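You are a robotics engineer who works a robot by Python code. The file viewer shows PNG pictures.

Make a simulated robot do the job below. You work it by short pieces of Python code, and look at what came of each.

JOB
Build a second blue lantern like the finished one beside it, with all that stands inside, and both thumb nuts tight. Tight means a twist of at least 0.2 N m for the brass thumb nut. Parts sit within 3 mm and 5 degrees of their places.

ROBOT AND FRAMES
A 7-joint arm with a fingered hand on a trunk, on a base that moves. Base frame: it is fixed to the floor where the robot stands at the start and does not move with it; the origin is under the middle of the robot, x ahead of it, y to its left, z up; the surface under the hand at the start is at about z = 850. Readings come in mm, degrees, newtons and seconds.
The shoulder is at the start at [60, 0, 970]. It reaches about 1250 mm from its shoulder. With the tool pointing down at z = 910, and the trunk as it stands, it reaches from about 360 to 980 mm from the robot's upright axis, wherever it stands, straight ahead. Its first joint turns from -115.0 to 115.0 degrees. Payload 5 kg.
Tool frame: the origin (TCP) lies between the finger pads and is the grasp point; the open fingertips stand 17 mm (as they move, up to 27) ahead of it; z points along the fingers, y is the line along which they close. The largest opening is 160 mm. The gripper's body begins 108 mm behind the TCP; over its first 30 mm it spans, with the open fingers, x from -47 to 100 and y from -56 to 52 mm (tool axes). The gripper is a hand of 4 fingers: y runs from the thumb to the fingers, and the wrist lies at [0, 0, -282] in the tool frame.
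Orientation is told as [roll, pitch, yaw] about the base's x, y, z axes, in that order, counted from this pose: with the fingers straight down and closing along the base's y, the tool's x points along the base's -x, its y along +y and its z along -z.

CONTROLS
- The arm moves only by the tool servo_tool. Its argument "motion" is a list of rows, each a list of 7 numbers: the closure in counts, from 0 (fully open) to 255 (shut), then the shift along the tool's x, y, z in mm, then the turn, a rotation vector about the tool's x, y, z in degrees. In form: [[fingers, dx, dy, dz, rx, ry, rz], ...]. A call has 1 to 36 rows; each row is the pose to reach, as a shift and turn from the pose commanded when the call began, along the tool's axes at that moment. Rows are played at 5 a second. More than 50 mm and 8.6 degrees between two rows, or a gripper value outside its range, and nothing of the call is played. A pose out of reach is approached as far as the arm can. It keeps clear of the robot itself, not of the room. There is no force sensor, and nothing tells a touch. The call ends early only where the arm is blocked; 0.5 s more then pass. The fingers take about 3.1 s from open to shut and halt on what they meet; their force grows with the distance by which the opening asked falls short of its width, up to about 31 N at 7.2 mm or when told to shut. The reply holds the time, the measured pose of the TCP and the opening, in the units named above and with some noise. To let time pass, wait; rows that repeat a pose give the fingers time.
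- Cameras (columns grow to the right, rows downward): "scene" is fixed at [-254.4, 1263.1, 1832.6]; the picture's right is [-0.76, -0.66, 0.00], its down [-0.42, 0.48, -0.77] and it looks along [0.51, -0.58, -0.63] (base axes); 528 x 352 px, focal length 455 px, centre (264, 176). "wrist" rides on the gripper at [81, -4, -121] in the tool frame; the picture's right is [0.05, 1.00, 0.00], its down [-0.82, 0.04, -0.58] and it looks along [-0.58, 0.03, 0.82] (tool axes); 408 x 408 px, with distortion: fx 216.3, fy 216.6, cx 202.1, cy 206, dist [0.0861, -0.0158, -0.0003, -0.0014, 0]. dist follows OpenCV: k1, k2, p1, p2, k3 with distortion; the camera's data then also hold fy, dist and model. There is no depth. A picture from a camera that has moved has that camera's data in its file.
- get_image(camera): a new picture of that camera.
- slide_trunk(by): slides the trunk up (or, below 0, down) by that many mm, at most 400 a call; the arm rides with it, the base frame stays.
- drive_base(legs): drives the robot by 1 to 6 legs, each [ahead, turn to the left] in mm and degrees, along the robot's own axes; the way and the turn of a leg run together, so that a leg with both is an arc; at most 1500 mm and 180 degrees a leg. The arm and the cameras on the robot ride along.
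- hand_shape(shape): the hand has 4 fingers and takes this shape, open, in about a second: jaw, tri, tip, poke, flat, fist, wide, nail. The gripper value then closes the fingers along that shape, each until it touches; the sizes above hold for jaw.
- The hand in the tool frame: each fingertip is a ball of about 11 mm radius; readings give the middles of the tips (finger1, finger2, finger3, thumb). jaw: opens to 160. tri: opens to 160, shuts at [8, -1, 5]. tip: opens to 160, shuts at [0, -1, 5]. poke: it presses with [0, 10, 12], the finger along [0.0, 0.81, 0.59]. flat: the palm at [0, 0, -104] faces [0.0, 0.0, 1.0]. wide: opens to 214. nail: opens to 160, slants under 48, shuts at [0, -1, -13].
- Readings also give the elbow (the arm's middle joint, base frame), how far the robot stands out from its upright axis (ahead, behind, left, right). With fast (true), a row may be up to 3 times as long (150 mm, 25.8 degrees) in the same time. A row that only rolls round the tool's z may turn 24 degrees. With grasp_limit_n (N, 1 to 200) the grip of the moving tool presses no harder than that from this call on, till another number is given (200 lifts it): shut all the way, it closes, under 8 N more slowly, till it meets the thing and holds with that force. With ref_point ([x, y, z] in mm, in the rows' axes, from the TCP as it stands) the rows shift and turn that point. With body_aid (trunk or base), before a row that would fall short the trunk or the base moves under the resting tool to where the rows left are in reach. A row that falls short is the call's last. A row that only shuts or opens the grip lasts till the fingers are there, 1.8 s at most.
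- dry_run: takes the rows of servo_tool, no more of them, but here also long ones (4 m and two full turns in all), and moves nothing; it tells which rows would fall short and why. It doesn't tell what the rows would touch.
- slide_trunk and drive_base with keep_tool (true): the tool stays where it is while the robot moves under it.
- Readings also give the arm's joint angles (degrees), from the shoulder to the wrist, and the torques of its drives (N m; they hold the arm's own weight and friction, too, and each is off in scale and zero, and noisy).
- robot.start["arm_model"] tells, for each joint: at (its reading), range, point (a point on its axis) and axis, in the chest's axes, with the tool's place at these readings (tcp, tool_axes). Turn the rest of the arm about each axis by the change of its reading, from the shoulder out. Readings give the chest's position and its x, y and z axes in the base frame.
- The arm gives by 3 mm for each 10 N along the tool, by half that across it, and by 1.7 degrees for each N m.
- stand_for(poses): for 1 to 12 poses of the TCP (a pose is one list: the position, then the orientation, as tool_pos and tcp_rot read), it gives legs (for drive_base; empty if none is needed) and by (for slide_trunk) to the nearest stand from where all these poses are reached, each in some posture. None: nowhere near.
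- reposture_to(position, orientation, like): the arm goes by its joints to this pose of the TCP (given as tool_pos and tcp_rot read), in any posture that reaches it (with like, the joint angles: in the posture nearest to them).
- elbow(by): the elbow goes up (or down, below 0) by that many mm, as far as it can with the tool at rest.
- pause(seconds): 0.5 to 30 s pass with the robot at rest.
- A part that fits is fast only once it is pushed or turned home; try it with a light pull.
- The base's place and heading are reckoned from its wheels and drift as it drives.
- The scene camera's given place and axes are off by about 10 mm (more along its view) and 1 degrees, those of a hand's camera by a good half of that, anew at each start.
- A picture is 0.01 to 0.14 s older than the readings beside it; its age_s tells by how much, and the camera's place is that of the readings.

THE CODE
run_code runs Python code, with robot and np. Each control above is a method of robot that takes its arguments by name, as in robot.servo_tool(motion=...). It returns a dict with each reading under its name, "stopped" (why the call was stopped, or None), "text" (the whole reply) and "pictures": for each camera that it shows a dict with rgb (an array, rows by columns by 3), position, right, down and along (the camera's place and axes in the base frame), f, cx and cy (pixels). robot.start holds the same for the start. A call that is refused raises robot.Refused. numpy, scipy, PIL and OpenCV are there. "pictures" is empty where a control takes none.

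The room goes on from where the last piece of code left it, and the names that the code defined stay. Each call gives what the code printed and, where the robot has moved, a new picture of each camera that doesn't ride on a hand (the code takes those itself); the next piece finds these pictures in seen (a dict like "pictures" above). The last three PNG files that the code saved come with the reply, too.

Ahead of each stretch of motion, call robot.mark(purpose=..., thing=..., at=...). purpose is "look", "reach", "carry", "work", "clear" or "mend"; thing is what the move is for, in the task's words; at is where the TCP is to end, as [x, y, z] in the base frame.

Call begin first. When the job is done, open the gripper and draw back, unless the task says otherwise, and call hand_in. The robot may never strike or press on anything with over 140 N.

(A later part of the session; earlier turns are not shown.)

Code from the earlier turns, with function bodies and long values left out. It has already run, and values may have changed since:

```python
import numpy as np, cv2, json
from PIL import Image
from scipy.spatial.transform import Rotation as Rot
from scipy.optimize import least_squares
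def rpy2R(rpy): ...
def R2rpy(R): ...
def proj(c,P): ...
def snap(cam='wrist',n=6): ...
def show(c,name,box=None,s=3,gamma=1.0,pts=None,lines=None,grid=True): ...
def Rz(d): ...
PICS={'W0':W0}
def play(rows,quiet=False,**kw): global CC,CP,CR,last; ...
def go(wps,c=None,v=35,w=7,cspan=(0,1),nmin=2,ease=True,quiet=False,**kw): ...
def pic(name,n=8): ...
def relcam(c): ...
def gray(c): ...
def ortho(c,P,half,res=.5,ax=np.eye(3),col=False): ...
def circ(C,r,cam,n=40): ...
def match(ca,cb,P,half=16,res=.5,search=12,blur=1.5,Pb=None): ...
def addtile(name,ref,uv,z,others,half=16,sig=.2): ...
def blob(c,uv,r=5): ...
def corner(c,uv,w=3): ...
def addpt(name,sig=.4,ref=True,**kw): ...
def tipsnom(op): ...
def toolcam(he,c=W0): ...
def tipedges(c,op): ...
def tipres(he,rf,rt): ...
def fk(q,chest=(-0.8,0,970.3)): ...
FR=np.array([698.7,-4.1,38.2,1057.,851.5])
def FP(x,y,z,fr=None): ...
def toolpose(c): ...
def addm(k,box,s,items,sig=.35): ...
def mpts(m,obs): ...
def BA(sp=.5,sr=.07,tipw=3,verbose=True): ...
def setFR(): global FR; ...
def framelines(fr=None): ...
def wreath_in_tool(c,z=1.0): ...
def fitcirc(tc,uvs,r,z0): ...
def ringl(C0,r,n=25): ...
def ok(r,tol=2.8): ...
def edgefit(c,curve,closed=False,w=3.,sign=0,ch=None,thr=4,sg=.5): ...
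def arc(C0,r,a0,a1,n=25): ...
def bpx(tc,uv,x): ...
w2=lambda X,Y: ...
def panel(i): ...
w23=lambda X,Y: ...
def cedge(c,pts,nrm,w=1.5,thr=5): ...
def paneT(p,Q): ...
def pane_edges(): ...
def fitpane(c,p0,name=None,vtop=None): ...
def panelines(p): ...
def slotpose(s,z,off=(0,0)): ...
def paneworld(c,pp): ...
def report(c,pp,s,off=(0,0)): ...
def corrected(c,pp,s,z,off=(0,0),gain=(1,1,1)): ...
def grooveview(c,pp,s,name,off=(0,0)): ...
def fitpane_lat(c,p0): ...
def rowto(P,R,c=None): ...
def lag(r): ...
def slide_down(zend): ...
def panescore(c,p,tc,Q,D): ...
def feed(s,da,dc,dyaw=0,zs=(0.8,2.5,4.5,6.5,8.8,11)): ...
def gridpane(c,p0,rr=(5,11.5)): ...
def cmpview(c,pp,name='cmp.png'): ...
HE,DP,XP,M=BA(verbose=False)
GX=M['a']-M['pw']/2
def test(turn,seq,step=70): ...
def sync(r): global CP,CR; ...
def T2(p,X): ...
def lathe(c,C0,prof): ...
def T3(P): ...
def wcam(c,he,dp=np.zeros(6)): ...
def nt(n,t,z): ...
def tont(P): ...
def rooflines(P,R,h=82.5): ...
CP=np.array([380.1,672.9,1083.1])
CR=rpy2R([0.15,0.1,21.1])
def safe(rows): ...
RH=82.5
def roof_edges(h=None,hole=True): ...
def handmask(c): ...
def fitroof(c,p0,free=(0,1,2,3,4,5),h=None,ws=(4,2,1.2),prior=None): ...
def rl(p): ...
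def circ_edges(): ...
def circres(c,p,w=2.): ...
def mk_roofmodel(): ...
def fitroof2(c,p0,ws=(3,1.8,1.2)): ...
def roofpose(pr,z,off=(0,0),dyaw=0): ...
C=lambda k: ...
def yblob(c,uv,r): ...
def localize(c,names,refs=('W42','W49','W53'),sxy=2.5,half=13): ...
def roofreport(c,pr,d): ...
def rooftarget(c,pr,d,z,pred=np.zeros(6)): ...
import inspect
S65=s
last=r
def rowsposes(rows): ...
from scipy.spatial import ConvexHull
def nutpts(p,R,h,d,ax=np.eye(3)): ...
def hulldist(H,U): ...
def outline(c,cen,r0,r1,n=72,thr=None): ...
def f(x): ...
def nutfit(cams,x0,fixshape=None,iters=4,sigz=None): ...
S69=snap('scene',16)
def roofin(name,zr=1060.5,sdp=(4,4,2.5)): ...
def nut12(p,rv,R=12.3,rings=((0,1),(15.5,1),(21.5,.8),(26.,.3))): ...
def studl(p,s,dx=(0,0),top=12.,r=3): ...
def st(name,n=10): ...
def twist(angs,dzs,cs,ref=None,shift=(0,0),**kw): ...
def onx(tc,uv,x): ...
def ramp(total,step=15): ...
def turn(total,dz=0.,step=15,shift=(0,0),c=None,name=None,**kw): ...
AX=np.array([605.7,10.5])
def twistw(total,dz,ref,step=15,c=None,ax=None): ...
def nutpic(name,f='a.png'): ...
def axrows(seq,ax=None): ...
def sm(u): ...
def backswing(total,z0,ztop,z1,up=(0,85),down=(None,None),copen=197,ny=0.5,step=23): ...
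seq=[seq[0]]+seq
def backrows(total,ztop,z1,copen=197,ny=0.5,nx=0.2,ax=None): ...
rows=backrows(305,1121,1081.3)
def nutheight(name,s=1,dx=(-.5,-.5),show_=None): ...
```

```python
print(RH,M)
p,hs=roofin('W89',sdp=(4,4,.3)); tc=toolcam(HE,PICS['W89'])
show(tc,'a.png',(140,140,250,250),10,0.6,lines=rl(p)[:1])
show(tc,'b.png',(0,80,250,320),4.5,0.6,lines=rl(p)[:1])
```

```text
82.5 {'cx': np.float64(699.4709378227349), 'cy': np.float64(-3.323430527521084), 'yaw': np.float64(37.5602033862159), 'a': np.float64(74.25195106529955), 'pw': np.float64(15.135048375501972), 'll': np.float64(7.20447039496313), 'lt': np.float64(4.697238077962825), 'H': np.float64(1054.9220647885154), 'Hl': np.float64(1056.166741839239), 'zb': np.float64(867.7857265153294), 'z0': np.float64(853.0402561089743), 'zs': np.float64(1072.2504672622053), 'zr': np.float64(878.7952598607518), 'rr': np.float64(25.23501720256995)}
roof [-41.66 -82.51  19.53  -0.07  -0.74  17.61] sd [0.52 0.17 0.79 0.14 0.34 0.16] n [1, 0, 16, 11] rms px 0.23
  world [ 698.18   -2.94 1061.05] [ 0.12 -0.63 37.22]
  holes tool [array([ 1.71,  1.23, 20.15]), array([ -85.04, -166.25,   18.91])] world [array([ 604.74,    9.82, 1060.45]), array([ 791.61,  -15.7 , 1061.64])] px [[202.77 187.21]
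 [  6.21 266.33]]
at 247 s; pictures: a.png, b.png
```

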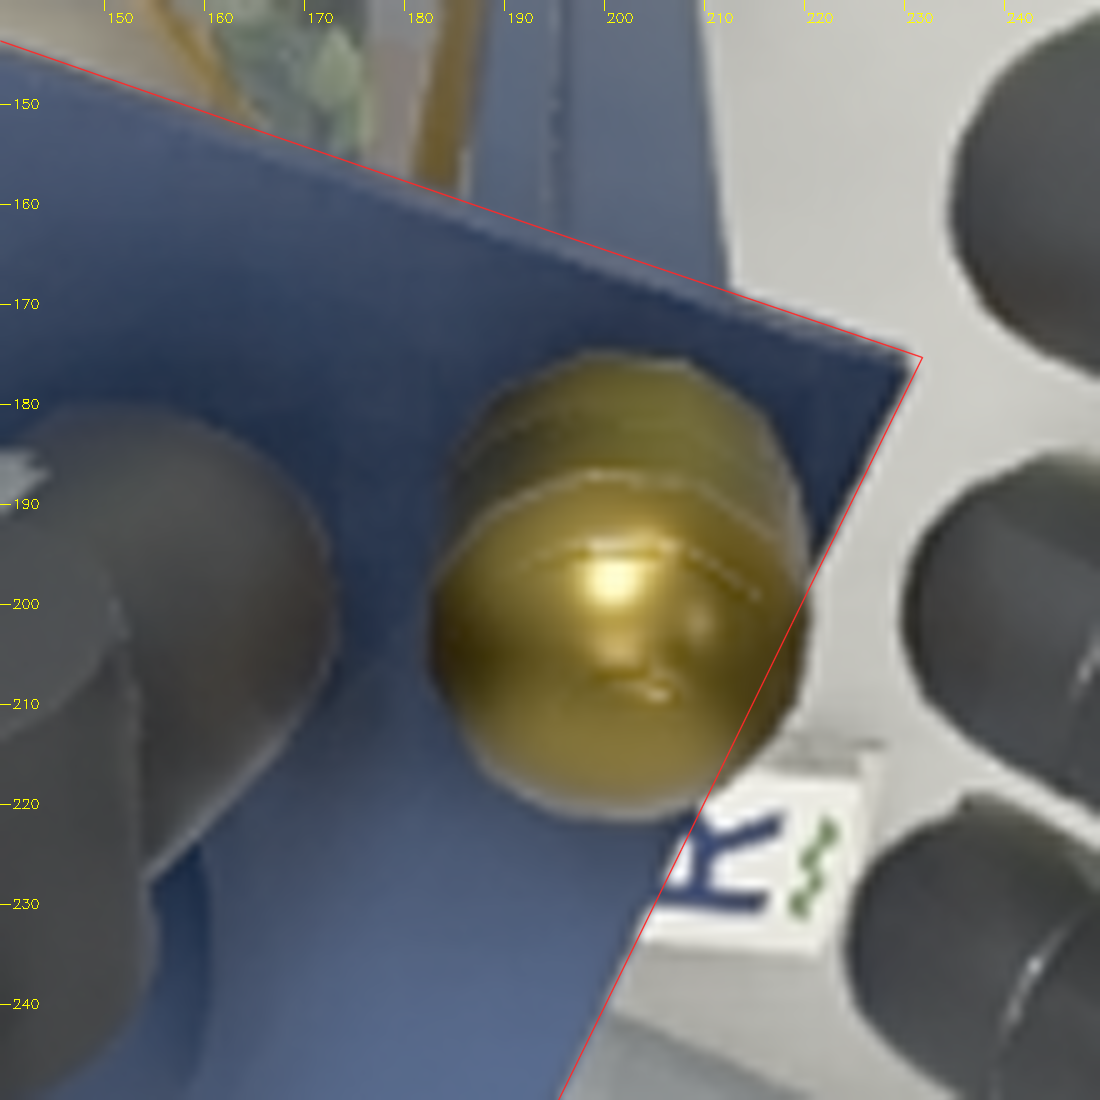

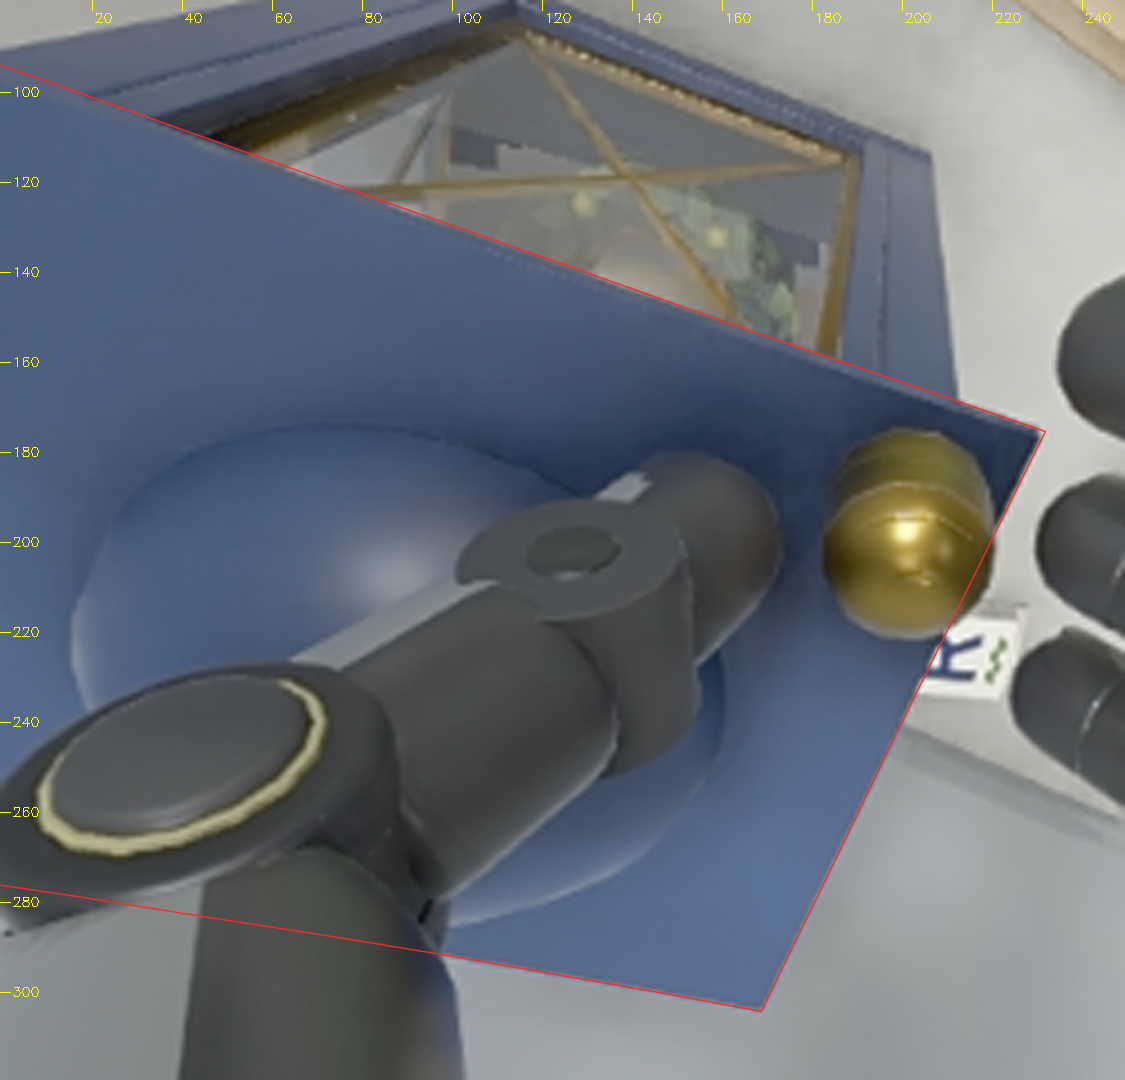

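```python
TH=4.5
def roofin2(name,zr=1060.4,sdp=(4,4,.6),quiet=False):
    c=PICS[name]; cw=C(name); Rs=rpy2R([0,0,FR[2]]); tc=toolcam(HE,c)
    p0=np.r_[cw['TR'].T@(np.r_[698.7,-2.5,zr]-cw['TP']),Rot.from_matrix(cw['TR'].T@Rs).as_rotvec(degrees=True)]
    h=RH; Q=[];D=[]
    cam=Rot.from_rotvec(p0[3:],degrees=True).as_matrix().T@(tc['position']-p0[:3])
    for nrm in ([1,0],[-1,0],[0,1],[0,-1]):
        nrm=np.array(nrm,float); tg=np.array([-nrm[1],nrm[0]]); z=TH if cam[:2]@nrm>h else 0.
        for u in np.linspace(-h+2,h-2,60): Q.append(np.r_[nrm*h+tg*u,z]); D.append(np.r_[tg,0])
    Q=np.array(Q);D=np.array(D); p=p0.copy(); sig=np.r_[sdp,.1,.1,.6]
    for w in (4,2.5,1.5,1.2):
        a=proj(tc,paneT(p,Q)); t=proj(tc,paneT(p,Q+.2*D))-a; t/=np.linalg.norm(t,axis=1)[:,None]; n=np.c_[t[:,1],-t[:,0]]
        inside=(a.min(1)>4)&(a.max(1)<403); a=np.clip(a,0,407)
        e,good=cedge(c,a,n,w,6); good&=inside
        # one side of the edge must be roof blue
        ai=np.clip(np.round(proj(tc,paneT(p,Q*[.955,.955,0]))).astype(int),0,407); col=c['rgb'][ai[:,1],ai[:,0]]; good&=(col[:,2]>1.3*col[:,0]+3)
        def f(q):
            r=((proj(tc,paneT(q,Q))-e)*n).sum(1)[good]/.35; return np.r_[r,(q-p0)/sig*1.5]
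        s=least_squares(f,p,loss='cauchy'); p=s.x
    Pw=cw['TP']+cw['TR']@p[:3]
    if not quiet: print(name,'roof world',Pw,R2rpy(cw['TR']@Rot.from_rotvec(p[3:],degrees=True).as_matrix()),'n',good.reshape(4,60).sum(1),'med px %.2f'%(.35*np.median(np.abs(s.fun))))
    return p,None
_roofin=roofin; roofin=lambda n,sdp=(4,4,.6): roofin2(n,sdp=sdp)
for n in ('W82','W83','W84','W85','W87','W89'): nutheight(n)
```

```text
W82 roof world [ 699.41   -2.11 1058.96] [ 0.01  0.01 37.31] n [33 22 42  0] med px 0.08
  NUT W82 gap 4.38 dy 1.03 stud in tool [-0.08  0.52 25.98]
W83 roof world [ 699.25   -1.74 1059.93] [-0.02  0.01 37.36] n [36 22 44  0] med px 0.09
  NUT W83 gap 2.88 dy 0.69 stud in tool [-0.31  0.85 24.21]
W84 roof world [ 699.42   -3.62 1059.98] [ 0.01  0.02 36.01] n [ 5 14  0 46] med px 0.10
  NUT W84 gap 3.84 dy -0.43 stud in tool [-0.67  3.76 22.93]
W85 roof world [ 701.     -1.24 1060.4 ] [ 0.   -0.   37.15] n [ 1  0 31  0] med px 0.09
  NUT W85 gap 2.41 dy 0.22 stud in tool [ 1.42  5.56 22.46]
W87 roof world [ 697.69   -4.06 1060.61] [ 0.01 -0.01 36.73] n [ 9 10  1  0] med px 0.05
  NUT W87 gap 4.70 dy 0.11 stud in tool [ 0.96  3.23 21.7 ]
W89 roof world [ 699.55   -1.92 1061.09] [ 0.02 -0.03 37.43] n [39 27 47  0] med px 0.10
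  NUT W89 gap 4.05 dy 0.30 stud in tool [ 0.07 -0.1  19.52]
at 247 s; pictures: none, as the robot has not moved
```

```python
AX=np.array([606.0,10.4]); z=CP[2]
rows=[[255.,0,0,0,0,0,0]]+axrows([(0,z,.3,ny,255) for ny in (.7,1.,1.4,1.8,2.2)])
r=play(rows); st('W90')
z=CP[2]; a=ramp(100,18)
rows=axrows([(0,z-1.2,.3,2.5,255)]+[(t,z-1.9,.3,2.8,255) for t in a])
if safe(rows):
    r=play(rows); st('W91')
ims=[nutpic(n) for n in ('W90','W91')]; Image.fromarray(np.hstack(ims)).save('a.png')
```

```text
t 249.7 cmd [ 607.97    9.38 1081.3 ] [ 0. -0. 55.] 255.0 | meas [608.3, 10.1, 1078.8] [0.0, 0.1, 54.7] open 12.5  
  tips [[29.7, 1.3, 3.0], [-0.1, 23.2, 6.0], [-29.7, 0.2, 1.4], [-0.2, -20.0, 2.4]] 
  q [23.2, 20.7, 2.3, 100.5, -1.0, 58.9, -142.0] tau [-3.0, -30.32, 3.23, -15.13, 0.47, 1.28, 0.1]
   W90 TP [ 607.65    9.62 1079.65] err tool [-0.01  0.4   1.65] rot [ 0.05  0.04 54.71]
8 every row is in reach
t 251.9 cmd [ 604.23    8.21 1079.4 ] [ -0.   0. -45.] 255.0 | meas [603.7, 14.6, 1081.6] [0.7, 1.4, -41.7] open 5.4  
  tips [[30.4, -1.5, 3.2], [0.3, 32.2, 10.2], [-29.8, 2.3, 2.9], [0.0, -11.4, 0.5]] 
  q [9.0, 21.1, -15.9, 100.5, 8.3, 60.0, -53.3] tau [7.57, -25.55, -11.74, -12.19, -3.42, -0.07, 2.09]
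   W91 TP [ 604.51   14.31 1081.81] err tool [ 4.11  4.51 -2.41] rot [  0.7    1.35 -41.7 ]
at 252 s; pictures: scene, a.png
```

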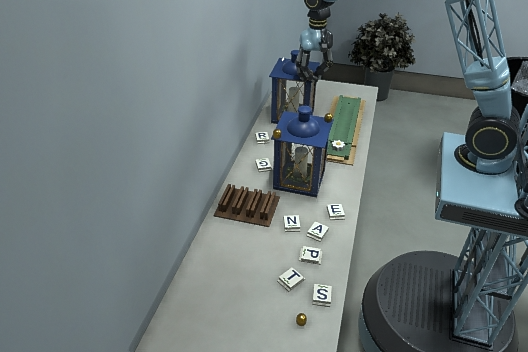

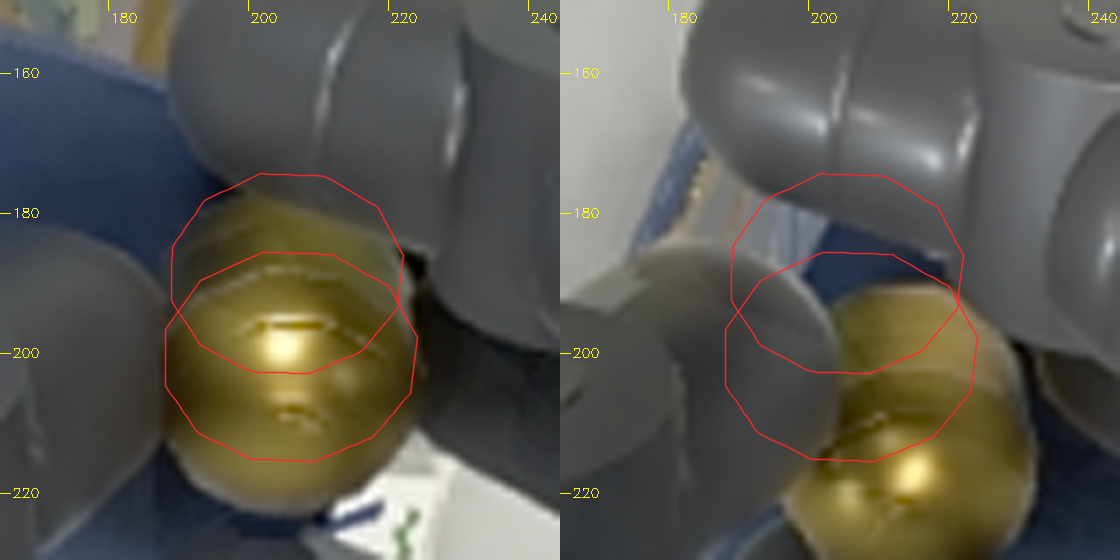

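```python
S91=snap('scene',10)
show(S91,'a.png',(250,20,360,140),8,0.8); A=np.array(Image.open('a.png'))
show(S69,'a.png',(250,20,360,140),8,0.8)
Image.fromarray(np.hstack([A,np.array(Image.open('a.png'))])).save('a.png')
show(C('W91'),'b.png',None,2.6,0.7,lines=framelines()); show(C('W90'),'c.png',None,2.6,0.7)
print(last['text'])
```

```text
time: 251.9
tool_pos: [603.7, 14.6, 1081.6]
tcp_rot: [0.7, 1.4, -41.7]
opening: 5.4
shape: jaw
fingertips: [[30.4, -1.5, 3.2], [0.3, 32.2, 10.2], [-29.8, 2.3, 2.9], [0.0, -11.4, 0.5]]
joint angles: [9.0, 21.1, -15.9, 100.5, 8.3, 60.0, -53.3]
joint torques: [7.57, -25.55, -11.74, -12.19, -3.42, -0.07, 2.09]
elbow: [188.8, 32.2, 1559.4]
joints allow a turn about the tool's z of: [270.0, -130.0]
trunk travel left (down, up): [-465.0, 525.0]
robot x, y, heading: [-81.8, -29.7, 23.2]
stands out: [721.0, 310.0, 350.0, 350.0]
chest position: [-80.0, -34.6, 1110.9]
chest axes: [[0.9193, 0.3936, -0.0003], [-0.3936, 0.9193, -0.0008], [-0.0001, 0.0009, 1.0]]
at 252 s; pictures: a.png, b.png, c.png
```

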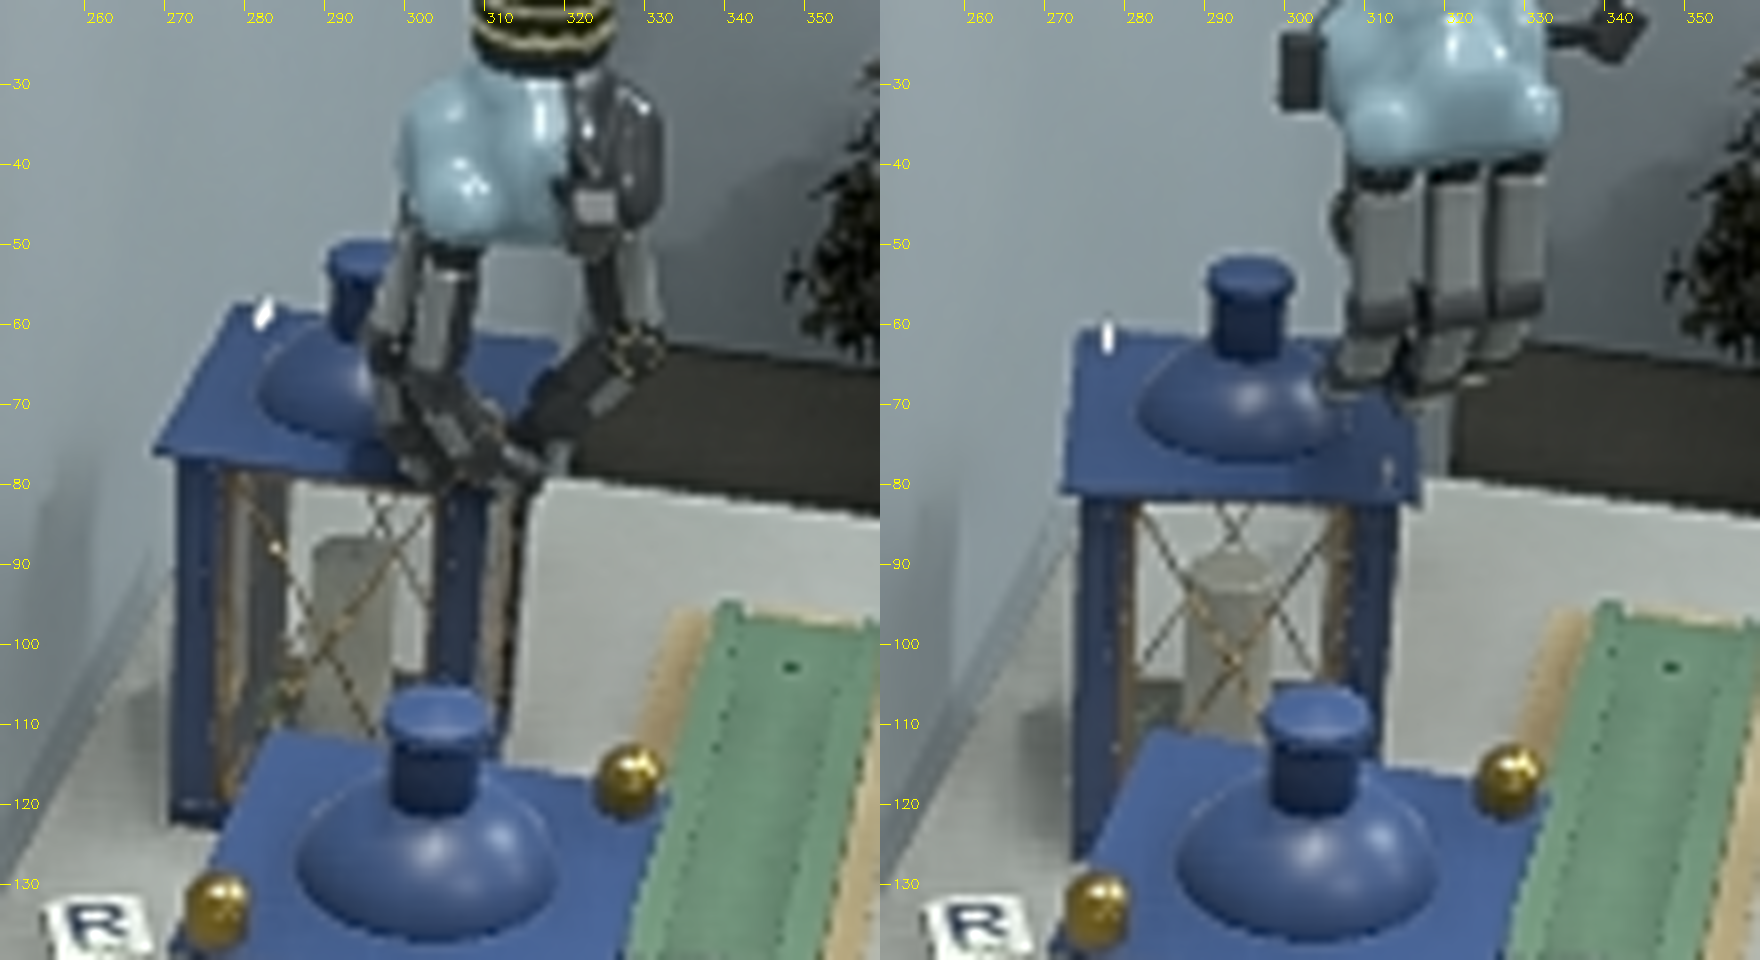

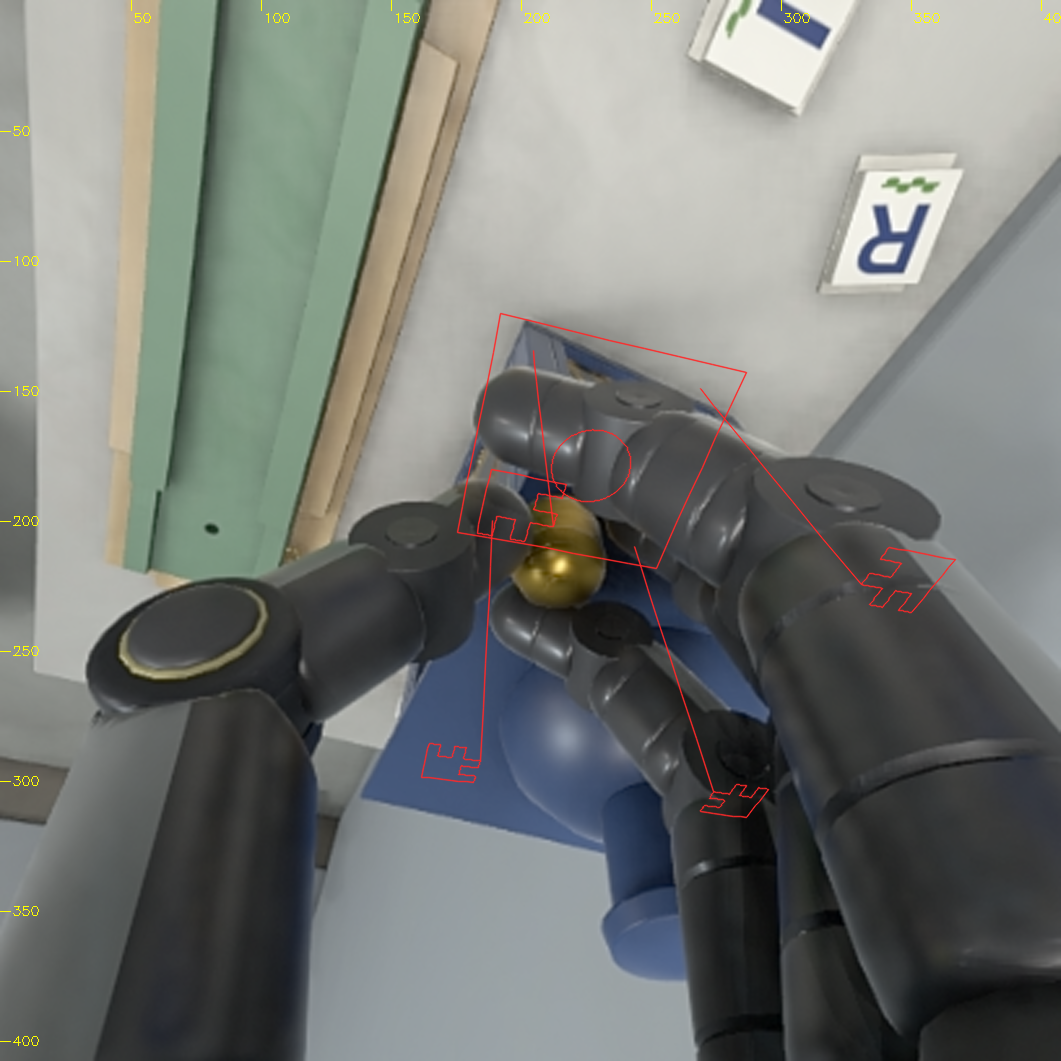

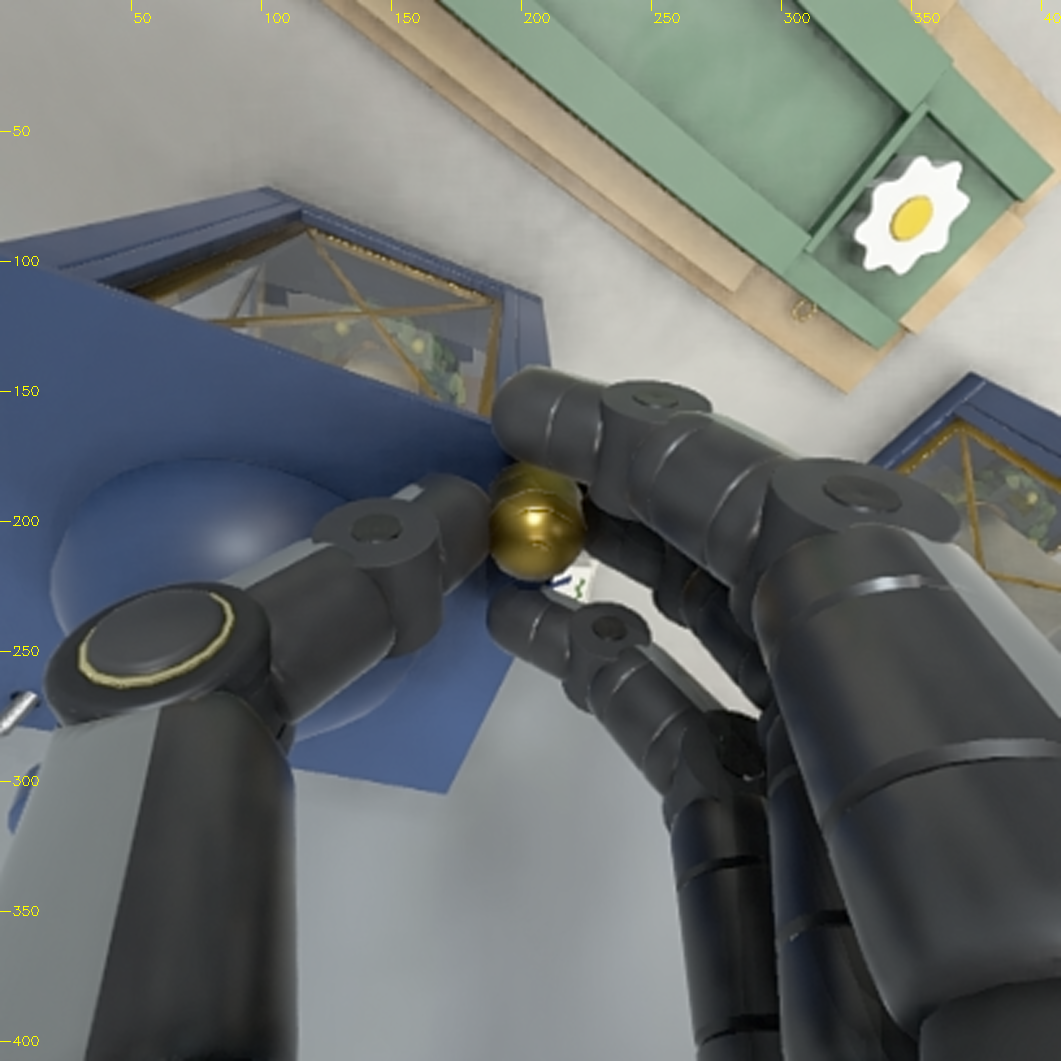

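```python
show(S91,'a.png',(260,44,330,130),13,0.7); A=np.array(Image.open('a.png'))
show(S65,'a.png',(260,44,330,130),13,0.7)
Image.fromarray(np.hstack([A,np.array(Image.open('a.png'))])).save('a.png')
show(C('W91'),'b.png',(125,110,295,390),5,0.6)
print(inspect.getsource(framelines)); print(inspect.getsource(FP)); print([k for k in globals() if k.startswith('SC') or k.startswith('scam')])
```

```text
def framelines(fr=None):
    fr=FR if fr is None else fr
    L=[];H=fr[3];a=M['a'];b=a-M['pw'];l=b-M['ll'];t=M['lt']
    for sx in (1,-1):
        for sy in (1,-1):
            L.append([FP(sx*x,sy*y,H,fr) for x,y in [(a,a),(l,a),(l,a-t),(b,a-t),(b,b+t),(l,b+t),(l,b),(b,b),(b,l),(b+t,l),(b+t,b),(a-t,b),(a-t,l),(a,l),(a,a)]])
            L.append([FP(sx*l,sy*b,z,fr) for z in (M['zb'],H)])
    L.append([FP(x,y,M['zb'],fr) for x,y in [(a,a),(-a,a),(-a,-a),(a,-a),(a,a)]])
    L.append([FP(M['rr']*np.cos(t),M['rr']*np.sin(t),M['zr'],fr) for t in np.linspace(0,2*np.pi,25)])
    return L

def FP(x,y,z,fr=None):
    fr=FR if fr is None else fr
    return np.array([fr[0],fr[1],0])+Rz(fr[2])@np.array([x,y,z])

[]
at 252 s; pictures: a.png, b.png
```

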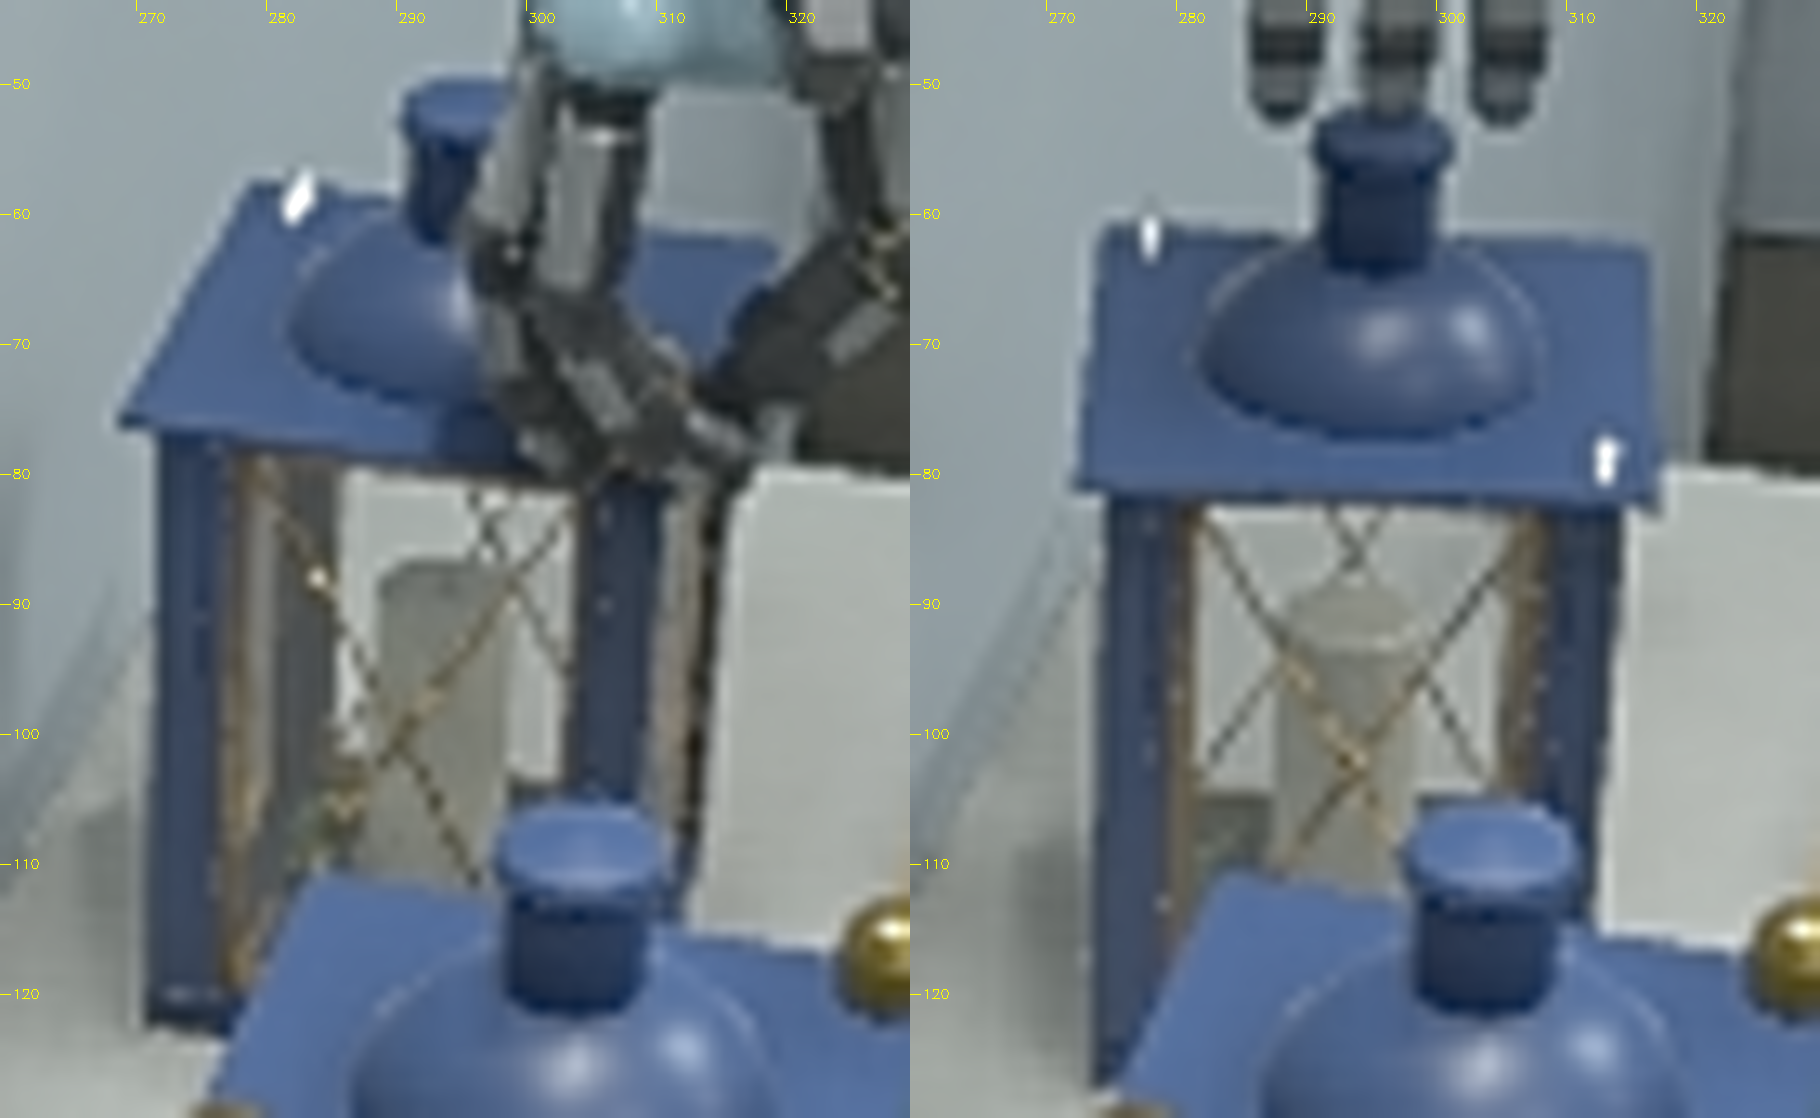

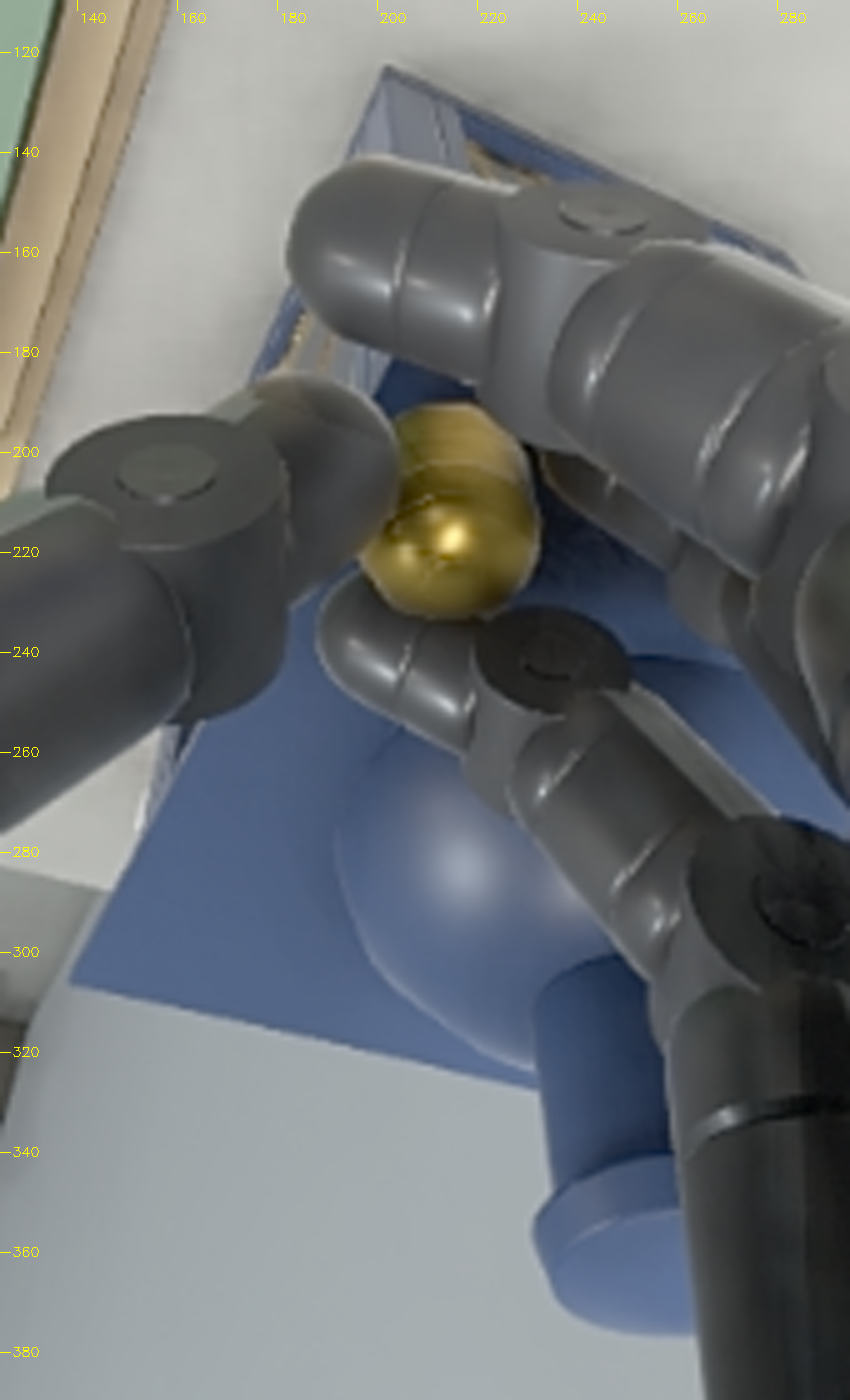

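```python
a_=M['a']; h_=RH; C0=np.array([699.2,-2.2,853.])
def LP(x,P):  # lantern pose x=(dx,dy,dz,rx,ry,dyaw); P in lantern coords, z above table
    return (Rot.from_rotvec([x[3],x[4],0],degrees=True).as_matrix()@Rz(37.45+x[5])@np.atleast_2d(P).T).T+C0+x[:3]
zr=207.4
sp=np.array([[h_,h_,zr],[h_,-h_,zr],[-h_,-h_,zr],[a_,a_,0],[0,0,zr+71]])
d_obs=np.array([[268.6-272.3,75.5-80.3],[278.6-274.3,57.7-60.9],[319.3-316.2,62.2-62.5],[270.6-273.5,122.6-127.4],[-.1,-2.2]])
cw=C('W91')
def pline(c,A,B,uv):
    q=proj(c,np.linspace(A,B,200)); i=np.argmin(np.linalg.norm(q-uv,axis=1)); i=min(max(i,1),198); t=q[i+1]-q[i-1]; t/=np.linalg.norm(t); return (uv-q[i])@np.array([t[1],-t[0]])
def f(x):
    r1=(proj(S91,LP(x,sp))-proj(S91,LP(np.zeros(6),sp))-d_obs).ravel()/.35
    r2=(proj(cw,LP(x,[[-a_,a_,0],[-h_,-h_,zr]]))-[[202,122.7],[138.3,306.5]]).ravel()/.7
    L=[([-h_,-h_,zr],[h_,-h_,zr],(232,327.3)),([-h_,-h_,zr],[-h_,h_,zr],(164.5,253.5)),([-a_,a_,0],[a_,a_,0],(262,151)),([-a_,a_,0],[-a_,-a_,0],(174.5,183.5))]
    r3=[pline(cw,*LP(x,[A,B]),np.array(u))/.7 for A,B,u in L]
    return np.r_[r1,r2,r3]
s=least_squares(f,[0,-15,0,0,0,-12]); XL=s.x; print(XL,np.sqrt(np.diag(np.linalg.inv(s.jac.T@s.jac))),s.fun)
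print('base corners',LP(XL,[[sx*a_,sy*a_,0] for sx,sy in((1,1),(-1,1),(-1,-1),(1,-1))]))
print('near stud',LP(XL,[-GX,GX,zr]),'in tool',cw['TR'].T@(LP(XL,[-GX,GX,zr])[0]-cw['TP']),'cap',cw['TR'].T@(LP(XL,[0,0,zr+66])[0]-cw['TP']))
def lanlines(x):
    sq=lambda h,z:LP(x,[[h,h,z],[-h,h,z],[-h,-h,z],[h,-h,z],[h,h,z]])
    ci=lambda cx,cy,r,z:LP(x,[[cx+r*np.cos(t),cy+r*np.sin(t),z] for t in np.linspace(0,2*np.pi,25)])
    return [sq(a_,0),sq(h_,zr),ci(0,0,51.5,zr),ci(0,0,22,zr+65),ci(0,0,19.2,zr+71.5),ci(-GX,GX,12.3,zr+2),ci(-GX,GX,12.3,zr+17)]
show(cw,'a.png',(110,100,330,400),4,0.6,lines=lanlines(XL))
```

```text
[  9.57 -14.04   1.4   -0.21   0.17 -11.07] [0.74 0.79 0.86 0.44 0.34 0.35] [ 0.86  0.45  1.29 -1.03  1.78  0.02  0.88  0.11  0.2  -0.17 -0.49 -0.25  0.5  -0.28 -0.52  1.51 -0.11 -1.41]
base corners [[ 742.29   83.28  853.94]
 [ 609.25   17.29  854.58]
 [ 675.25 -115.75  854.86]
 [ 808.28  -49.76  854.22]]
near stud [[ 620.03   14.62 1061.96]] in tool [-11.84  10.31  19.7 ] cap [-97.01  48.43 -47.7 ]
at 252 s; pictures: a.png
```

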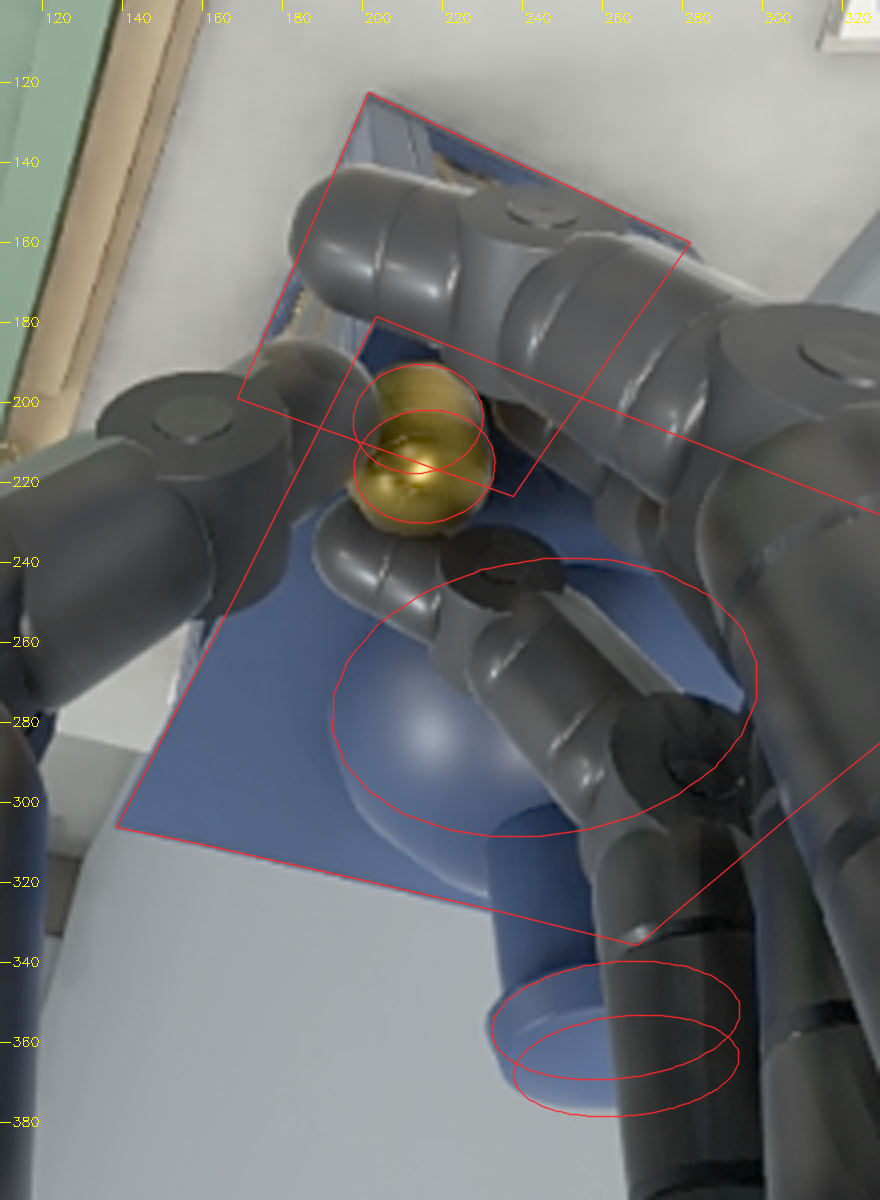

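```python
robot.mark(purpose='mend',thing='brass thumb nut',at=[619,15,1086])
e=np.array([4.1,4.5,-2.4])
seq=[((-3.5,0,-1.2),-3.3),((-4,0,-2),-3.6),((-4.5,1,-2.5),-3.6),((-6.5,4,-3),-3.6),((-9,7.5,-3.5),-3.6),((-10,10,-4),-3.6),((-10.5,10.5,-4),-3.6),((-10.5,10.5,-4),-3.6)]
rows=[[192.]+list(map(float,e+np.array(d)))+[0.,0.,rz] for d,rz in seq]
if safe(rows):
    r=play(rows); cw=st('W92'); S92=snap('scene',8)
    show(cw,'a.png',(60,80,340,400),3.5,0.6,lines=lanlines(XL)); show(cw,'b.png',(165,150,245,240),11,0.6)
```

```text
8 every row is in reach
t 253.9 cmd [ 619.36   14.29 1085.8 ] [ -0.    0.  -41.4] 192.0 | meas [618.7, 13.6, 1087.1] [-0.1, -0.3, -41.6] open 39.5  
  tips [[29.3, 30.4, 5.5], [0.5, 30.7, 5.8], [-29.1, 31.4, 6.1], [-0.4, -32.9, 3.9]] 
  q [8.3, 22.1, -16.1, 98.4, 6.7, 60.5, -51.9] tau [-1.94, -29.77, 0.03, -15.83, 0.15, 0.09, 0.13]
   W92 TP [ 618.59   13.63 1086.45] err tool [ 0.14 -1.   -0.65] rot [ -0.07  -0.26 -41.57]
at 254 s; pictures: scene, a.png, b.png
```

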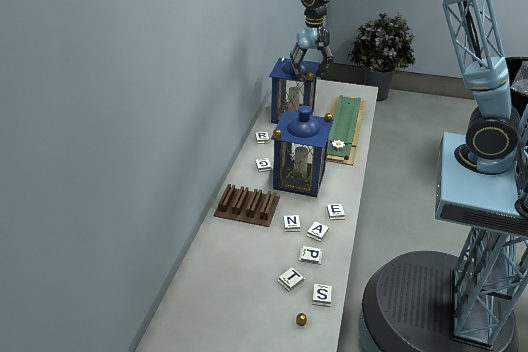

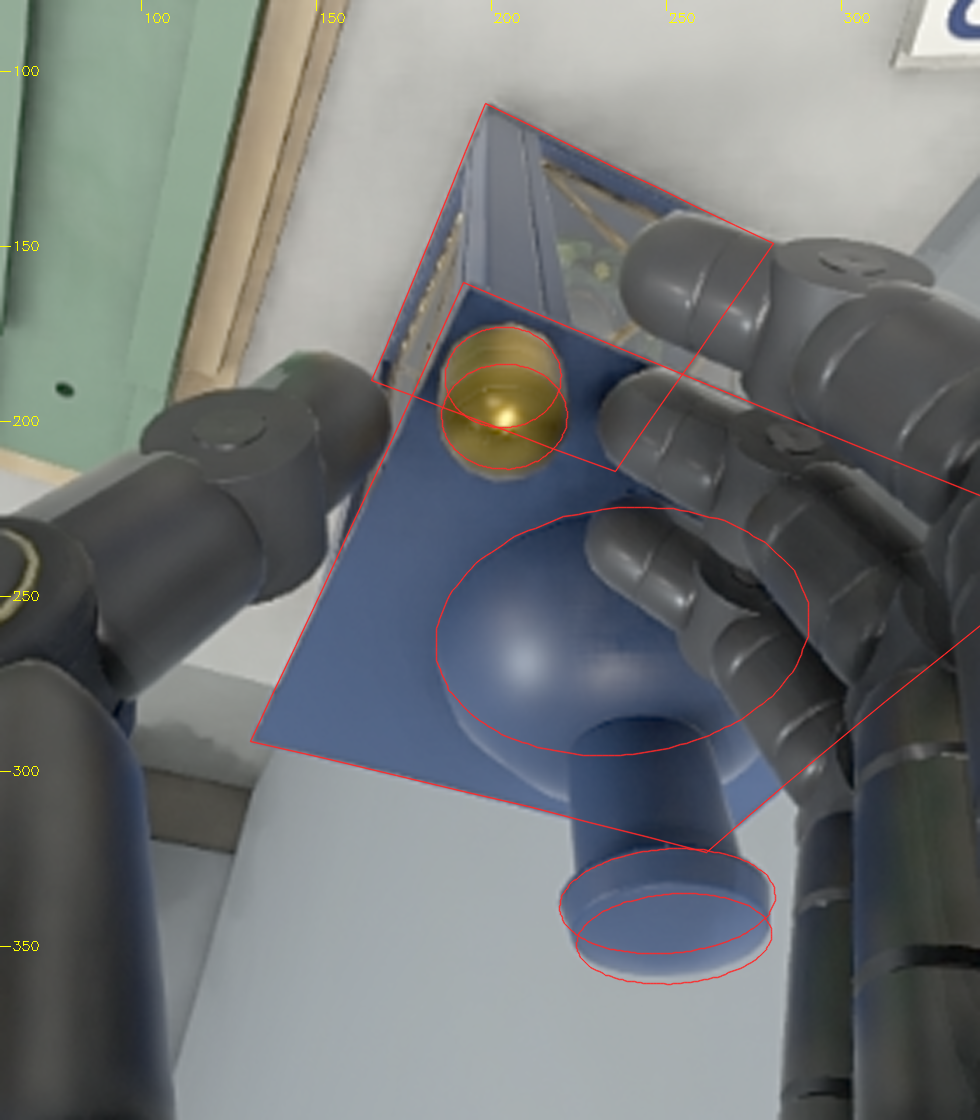

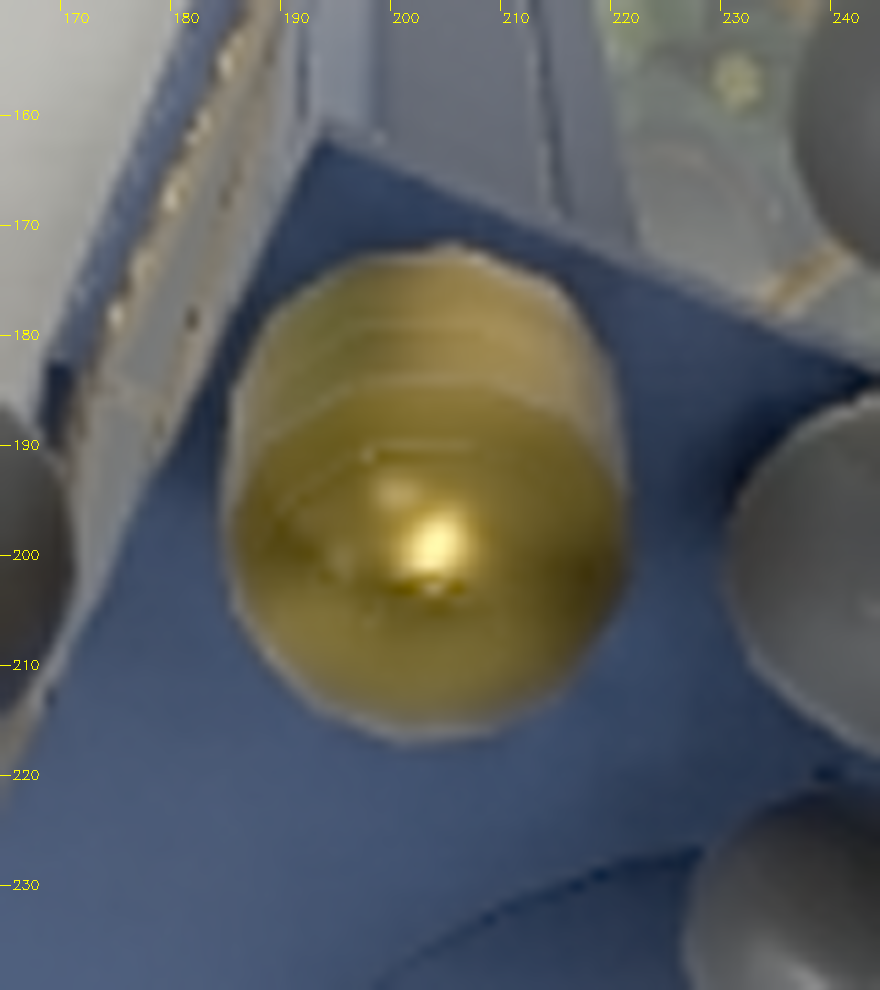

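```python
def nutv(p,th,sh,A=np.eye(3)):
    """rings of a 12-gon nut; sh=(R,h1,r2,h2,r3,h3); A columns: nut axes (z up)"""
    a=np.radians(th+15+30*np.arange(12)); R,h1,r2,h2,r3,h3=sh
    return [np.c_[r*np.cos(a),r*np.sin(a),np.full(12,z)]@A.T+p for r,z in ((R,0),(R,h1),(r2,h2),(r3,h3))]
def silpts(Q):
    hv=ConvexHull(Q).vertices; q=Q[np.r_[hv,hv[0]]]
    L=np.r_[0,np.cumsum(np.linalg.norm(np.diff(q,axis=0),axis=1))]; t=np.arange(0,L[-1],1.)
    pp=np.c_[np.interp(t,L,q[:,0]),np.interp(t,L,q[:,1])]; tg=np.roll(pp,-1,0)-np.roll(pp,1,0); tg/=np.linalg.norm(tg,axis=1)[:,None]
    return pp,np.c_[tg[:,1],-tg[:,0]]
ims=[]
for n in ('W67','W70','W74','W77','W89','W92'):
    tc=toolcam(HE,PICS[n]); im=PICS[n]['rgb']; g=im.mean(2); u={'W67':198,'W70':201,'W74':198,'W77':203,'W89':201,'W92':203}[n]
    show(tc,'a.png',(u-22,168,u+22,226),10,0.6); ims.append(np.array(Image.open('a.png')))
Image.fromarray(np.vstack([np.hstack(ims[:3]),np.hstack(ims[3:])])).save('a.png')
```

```text
at 254 s; pictures: a.png
```

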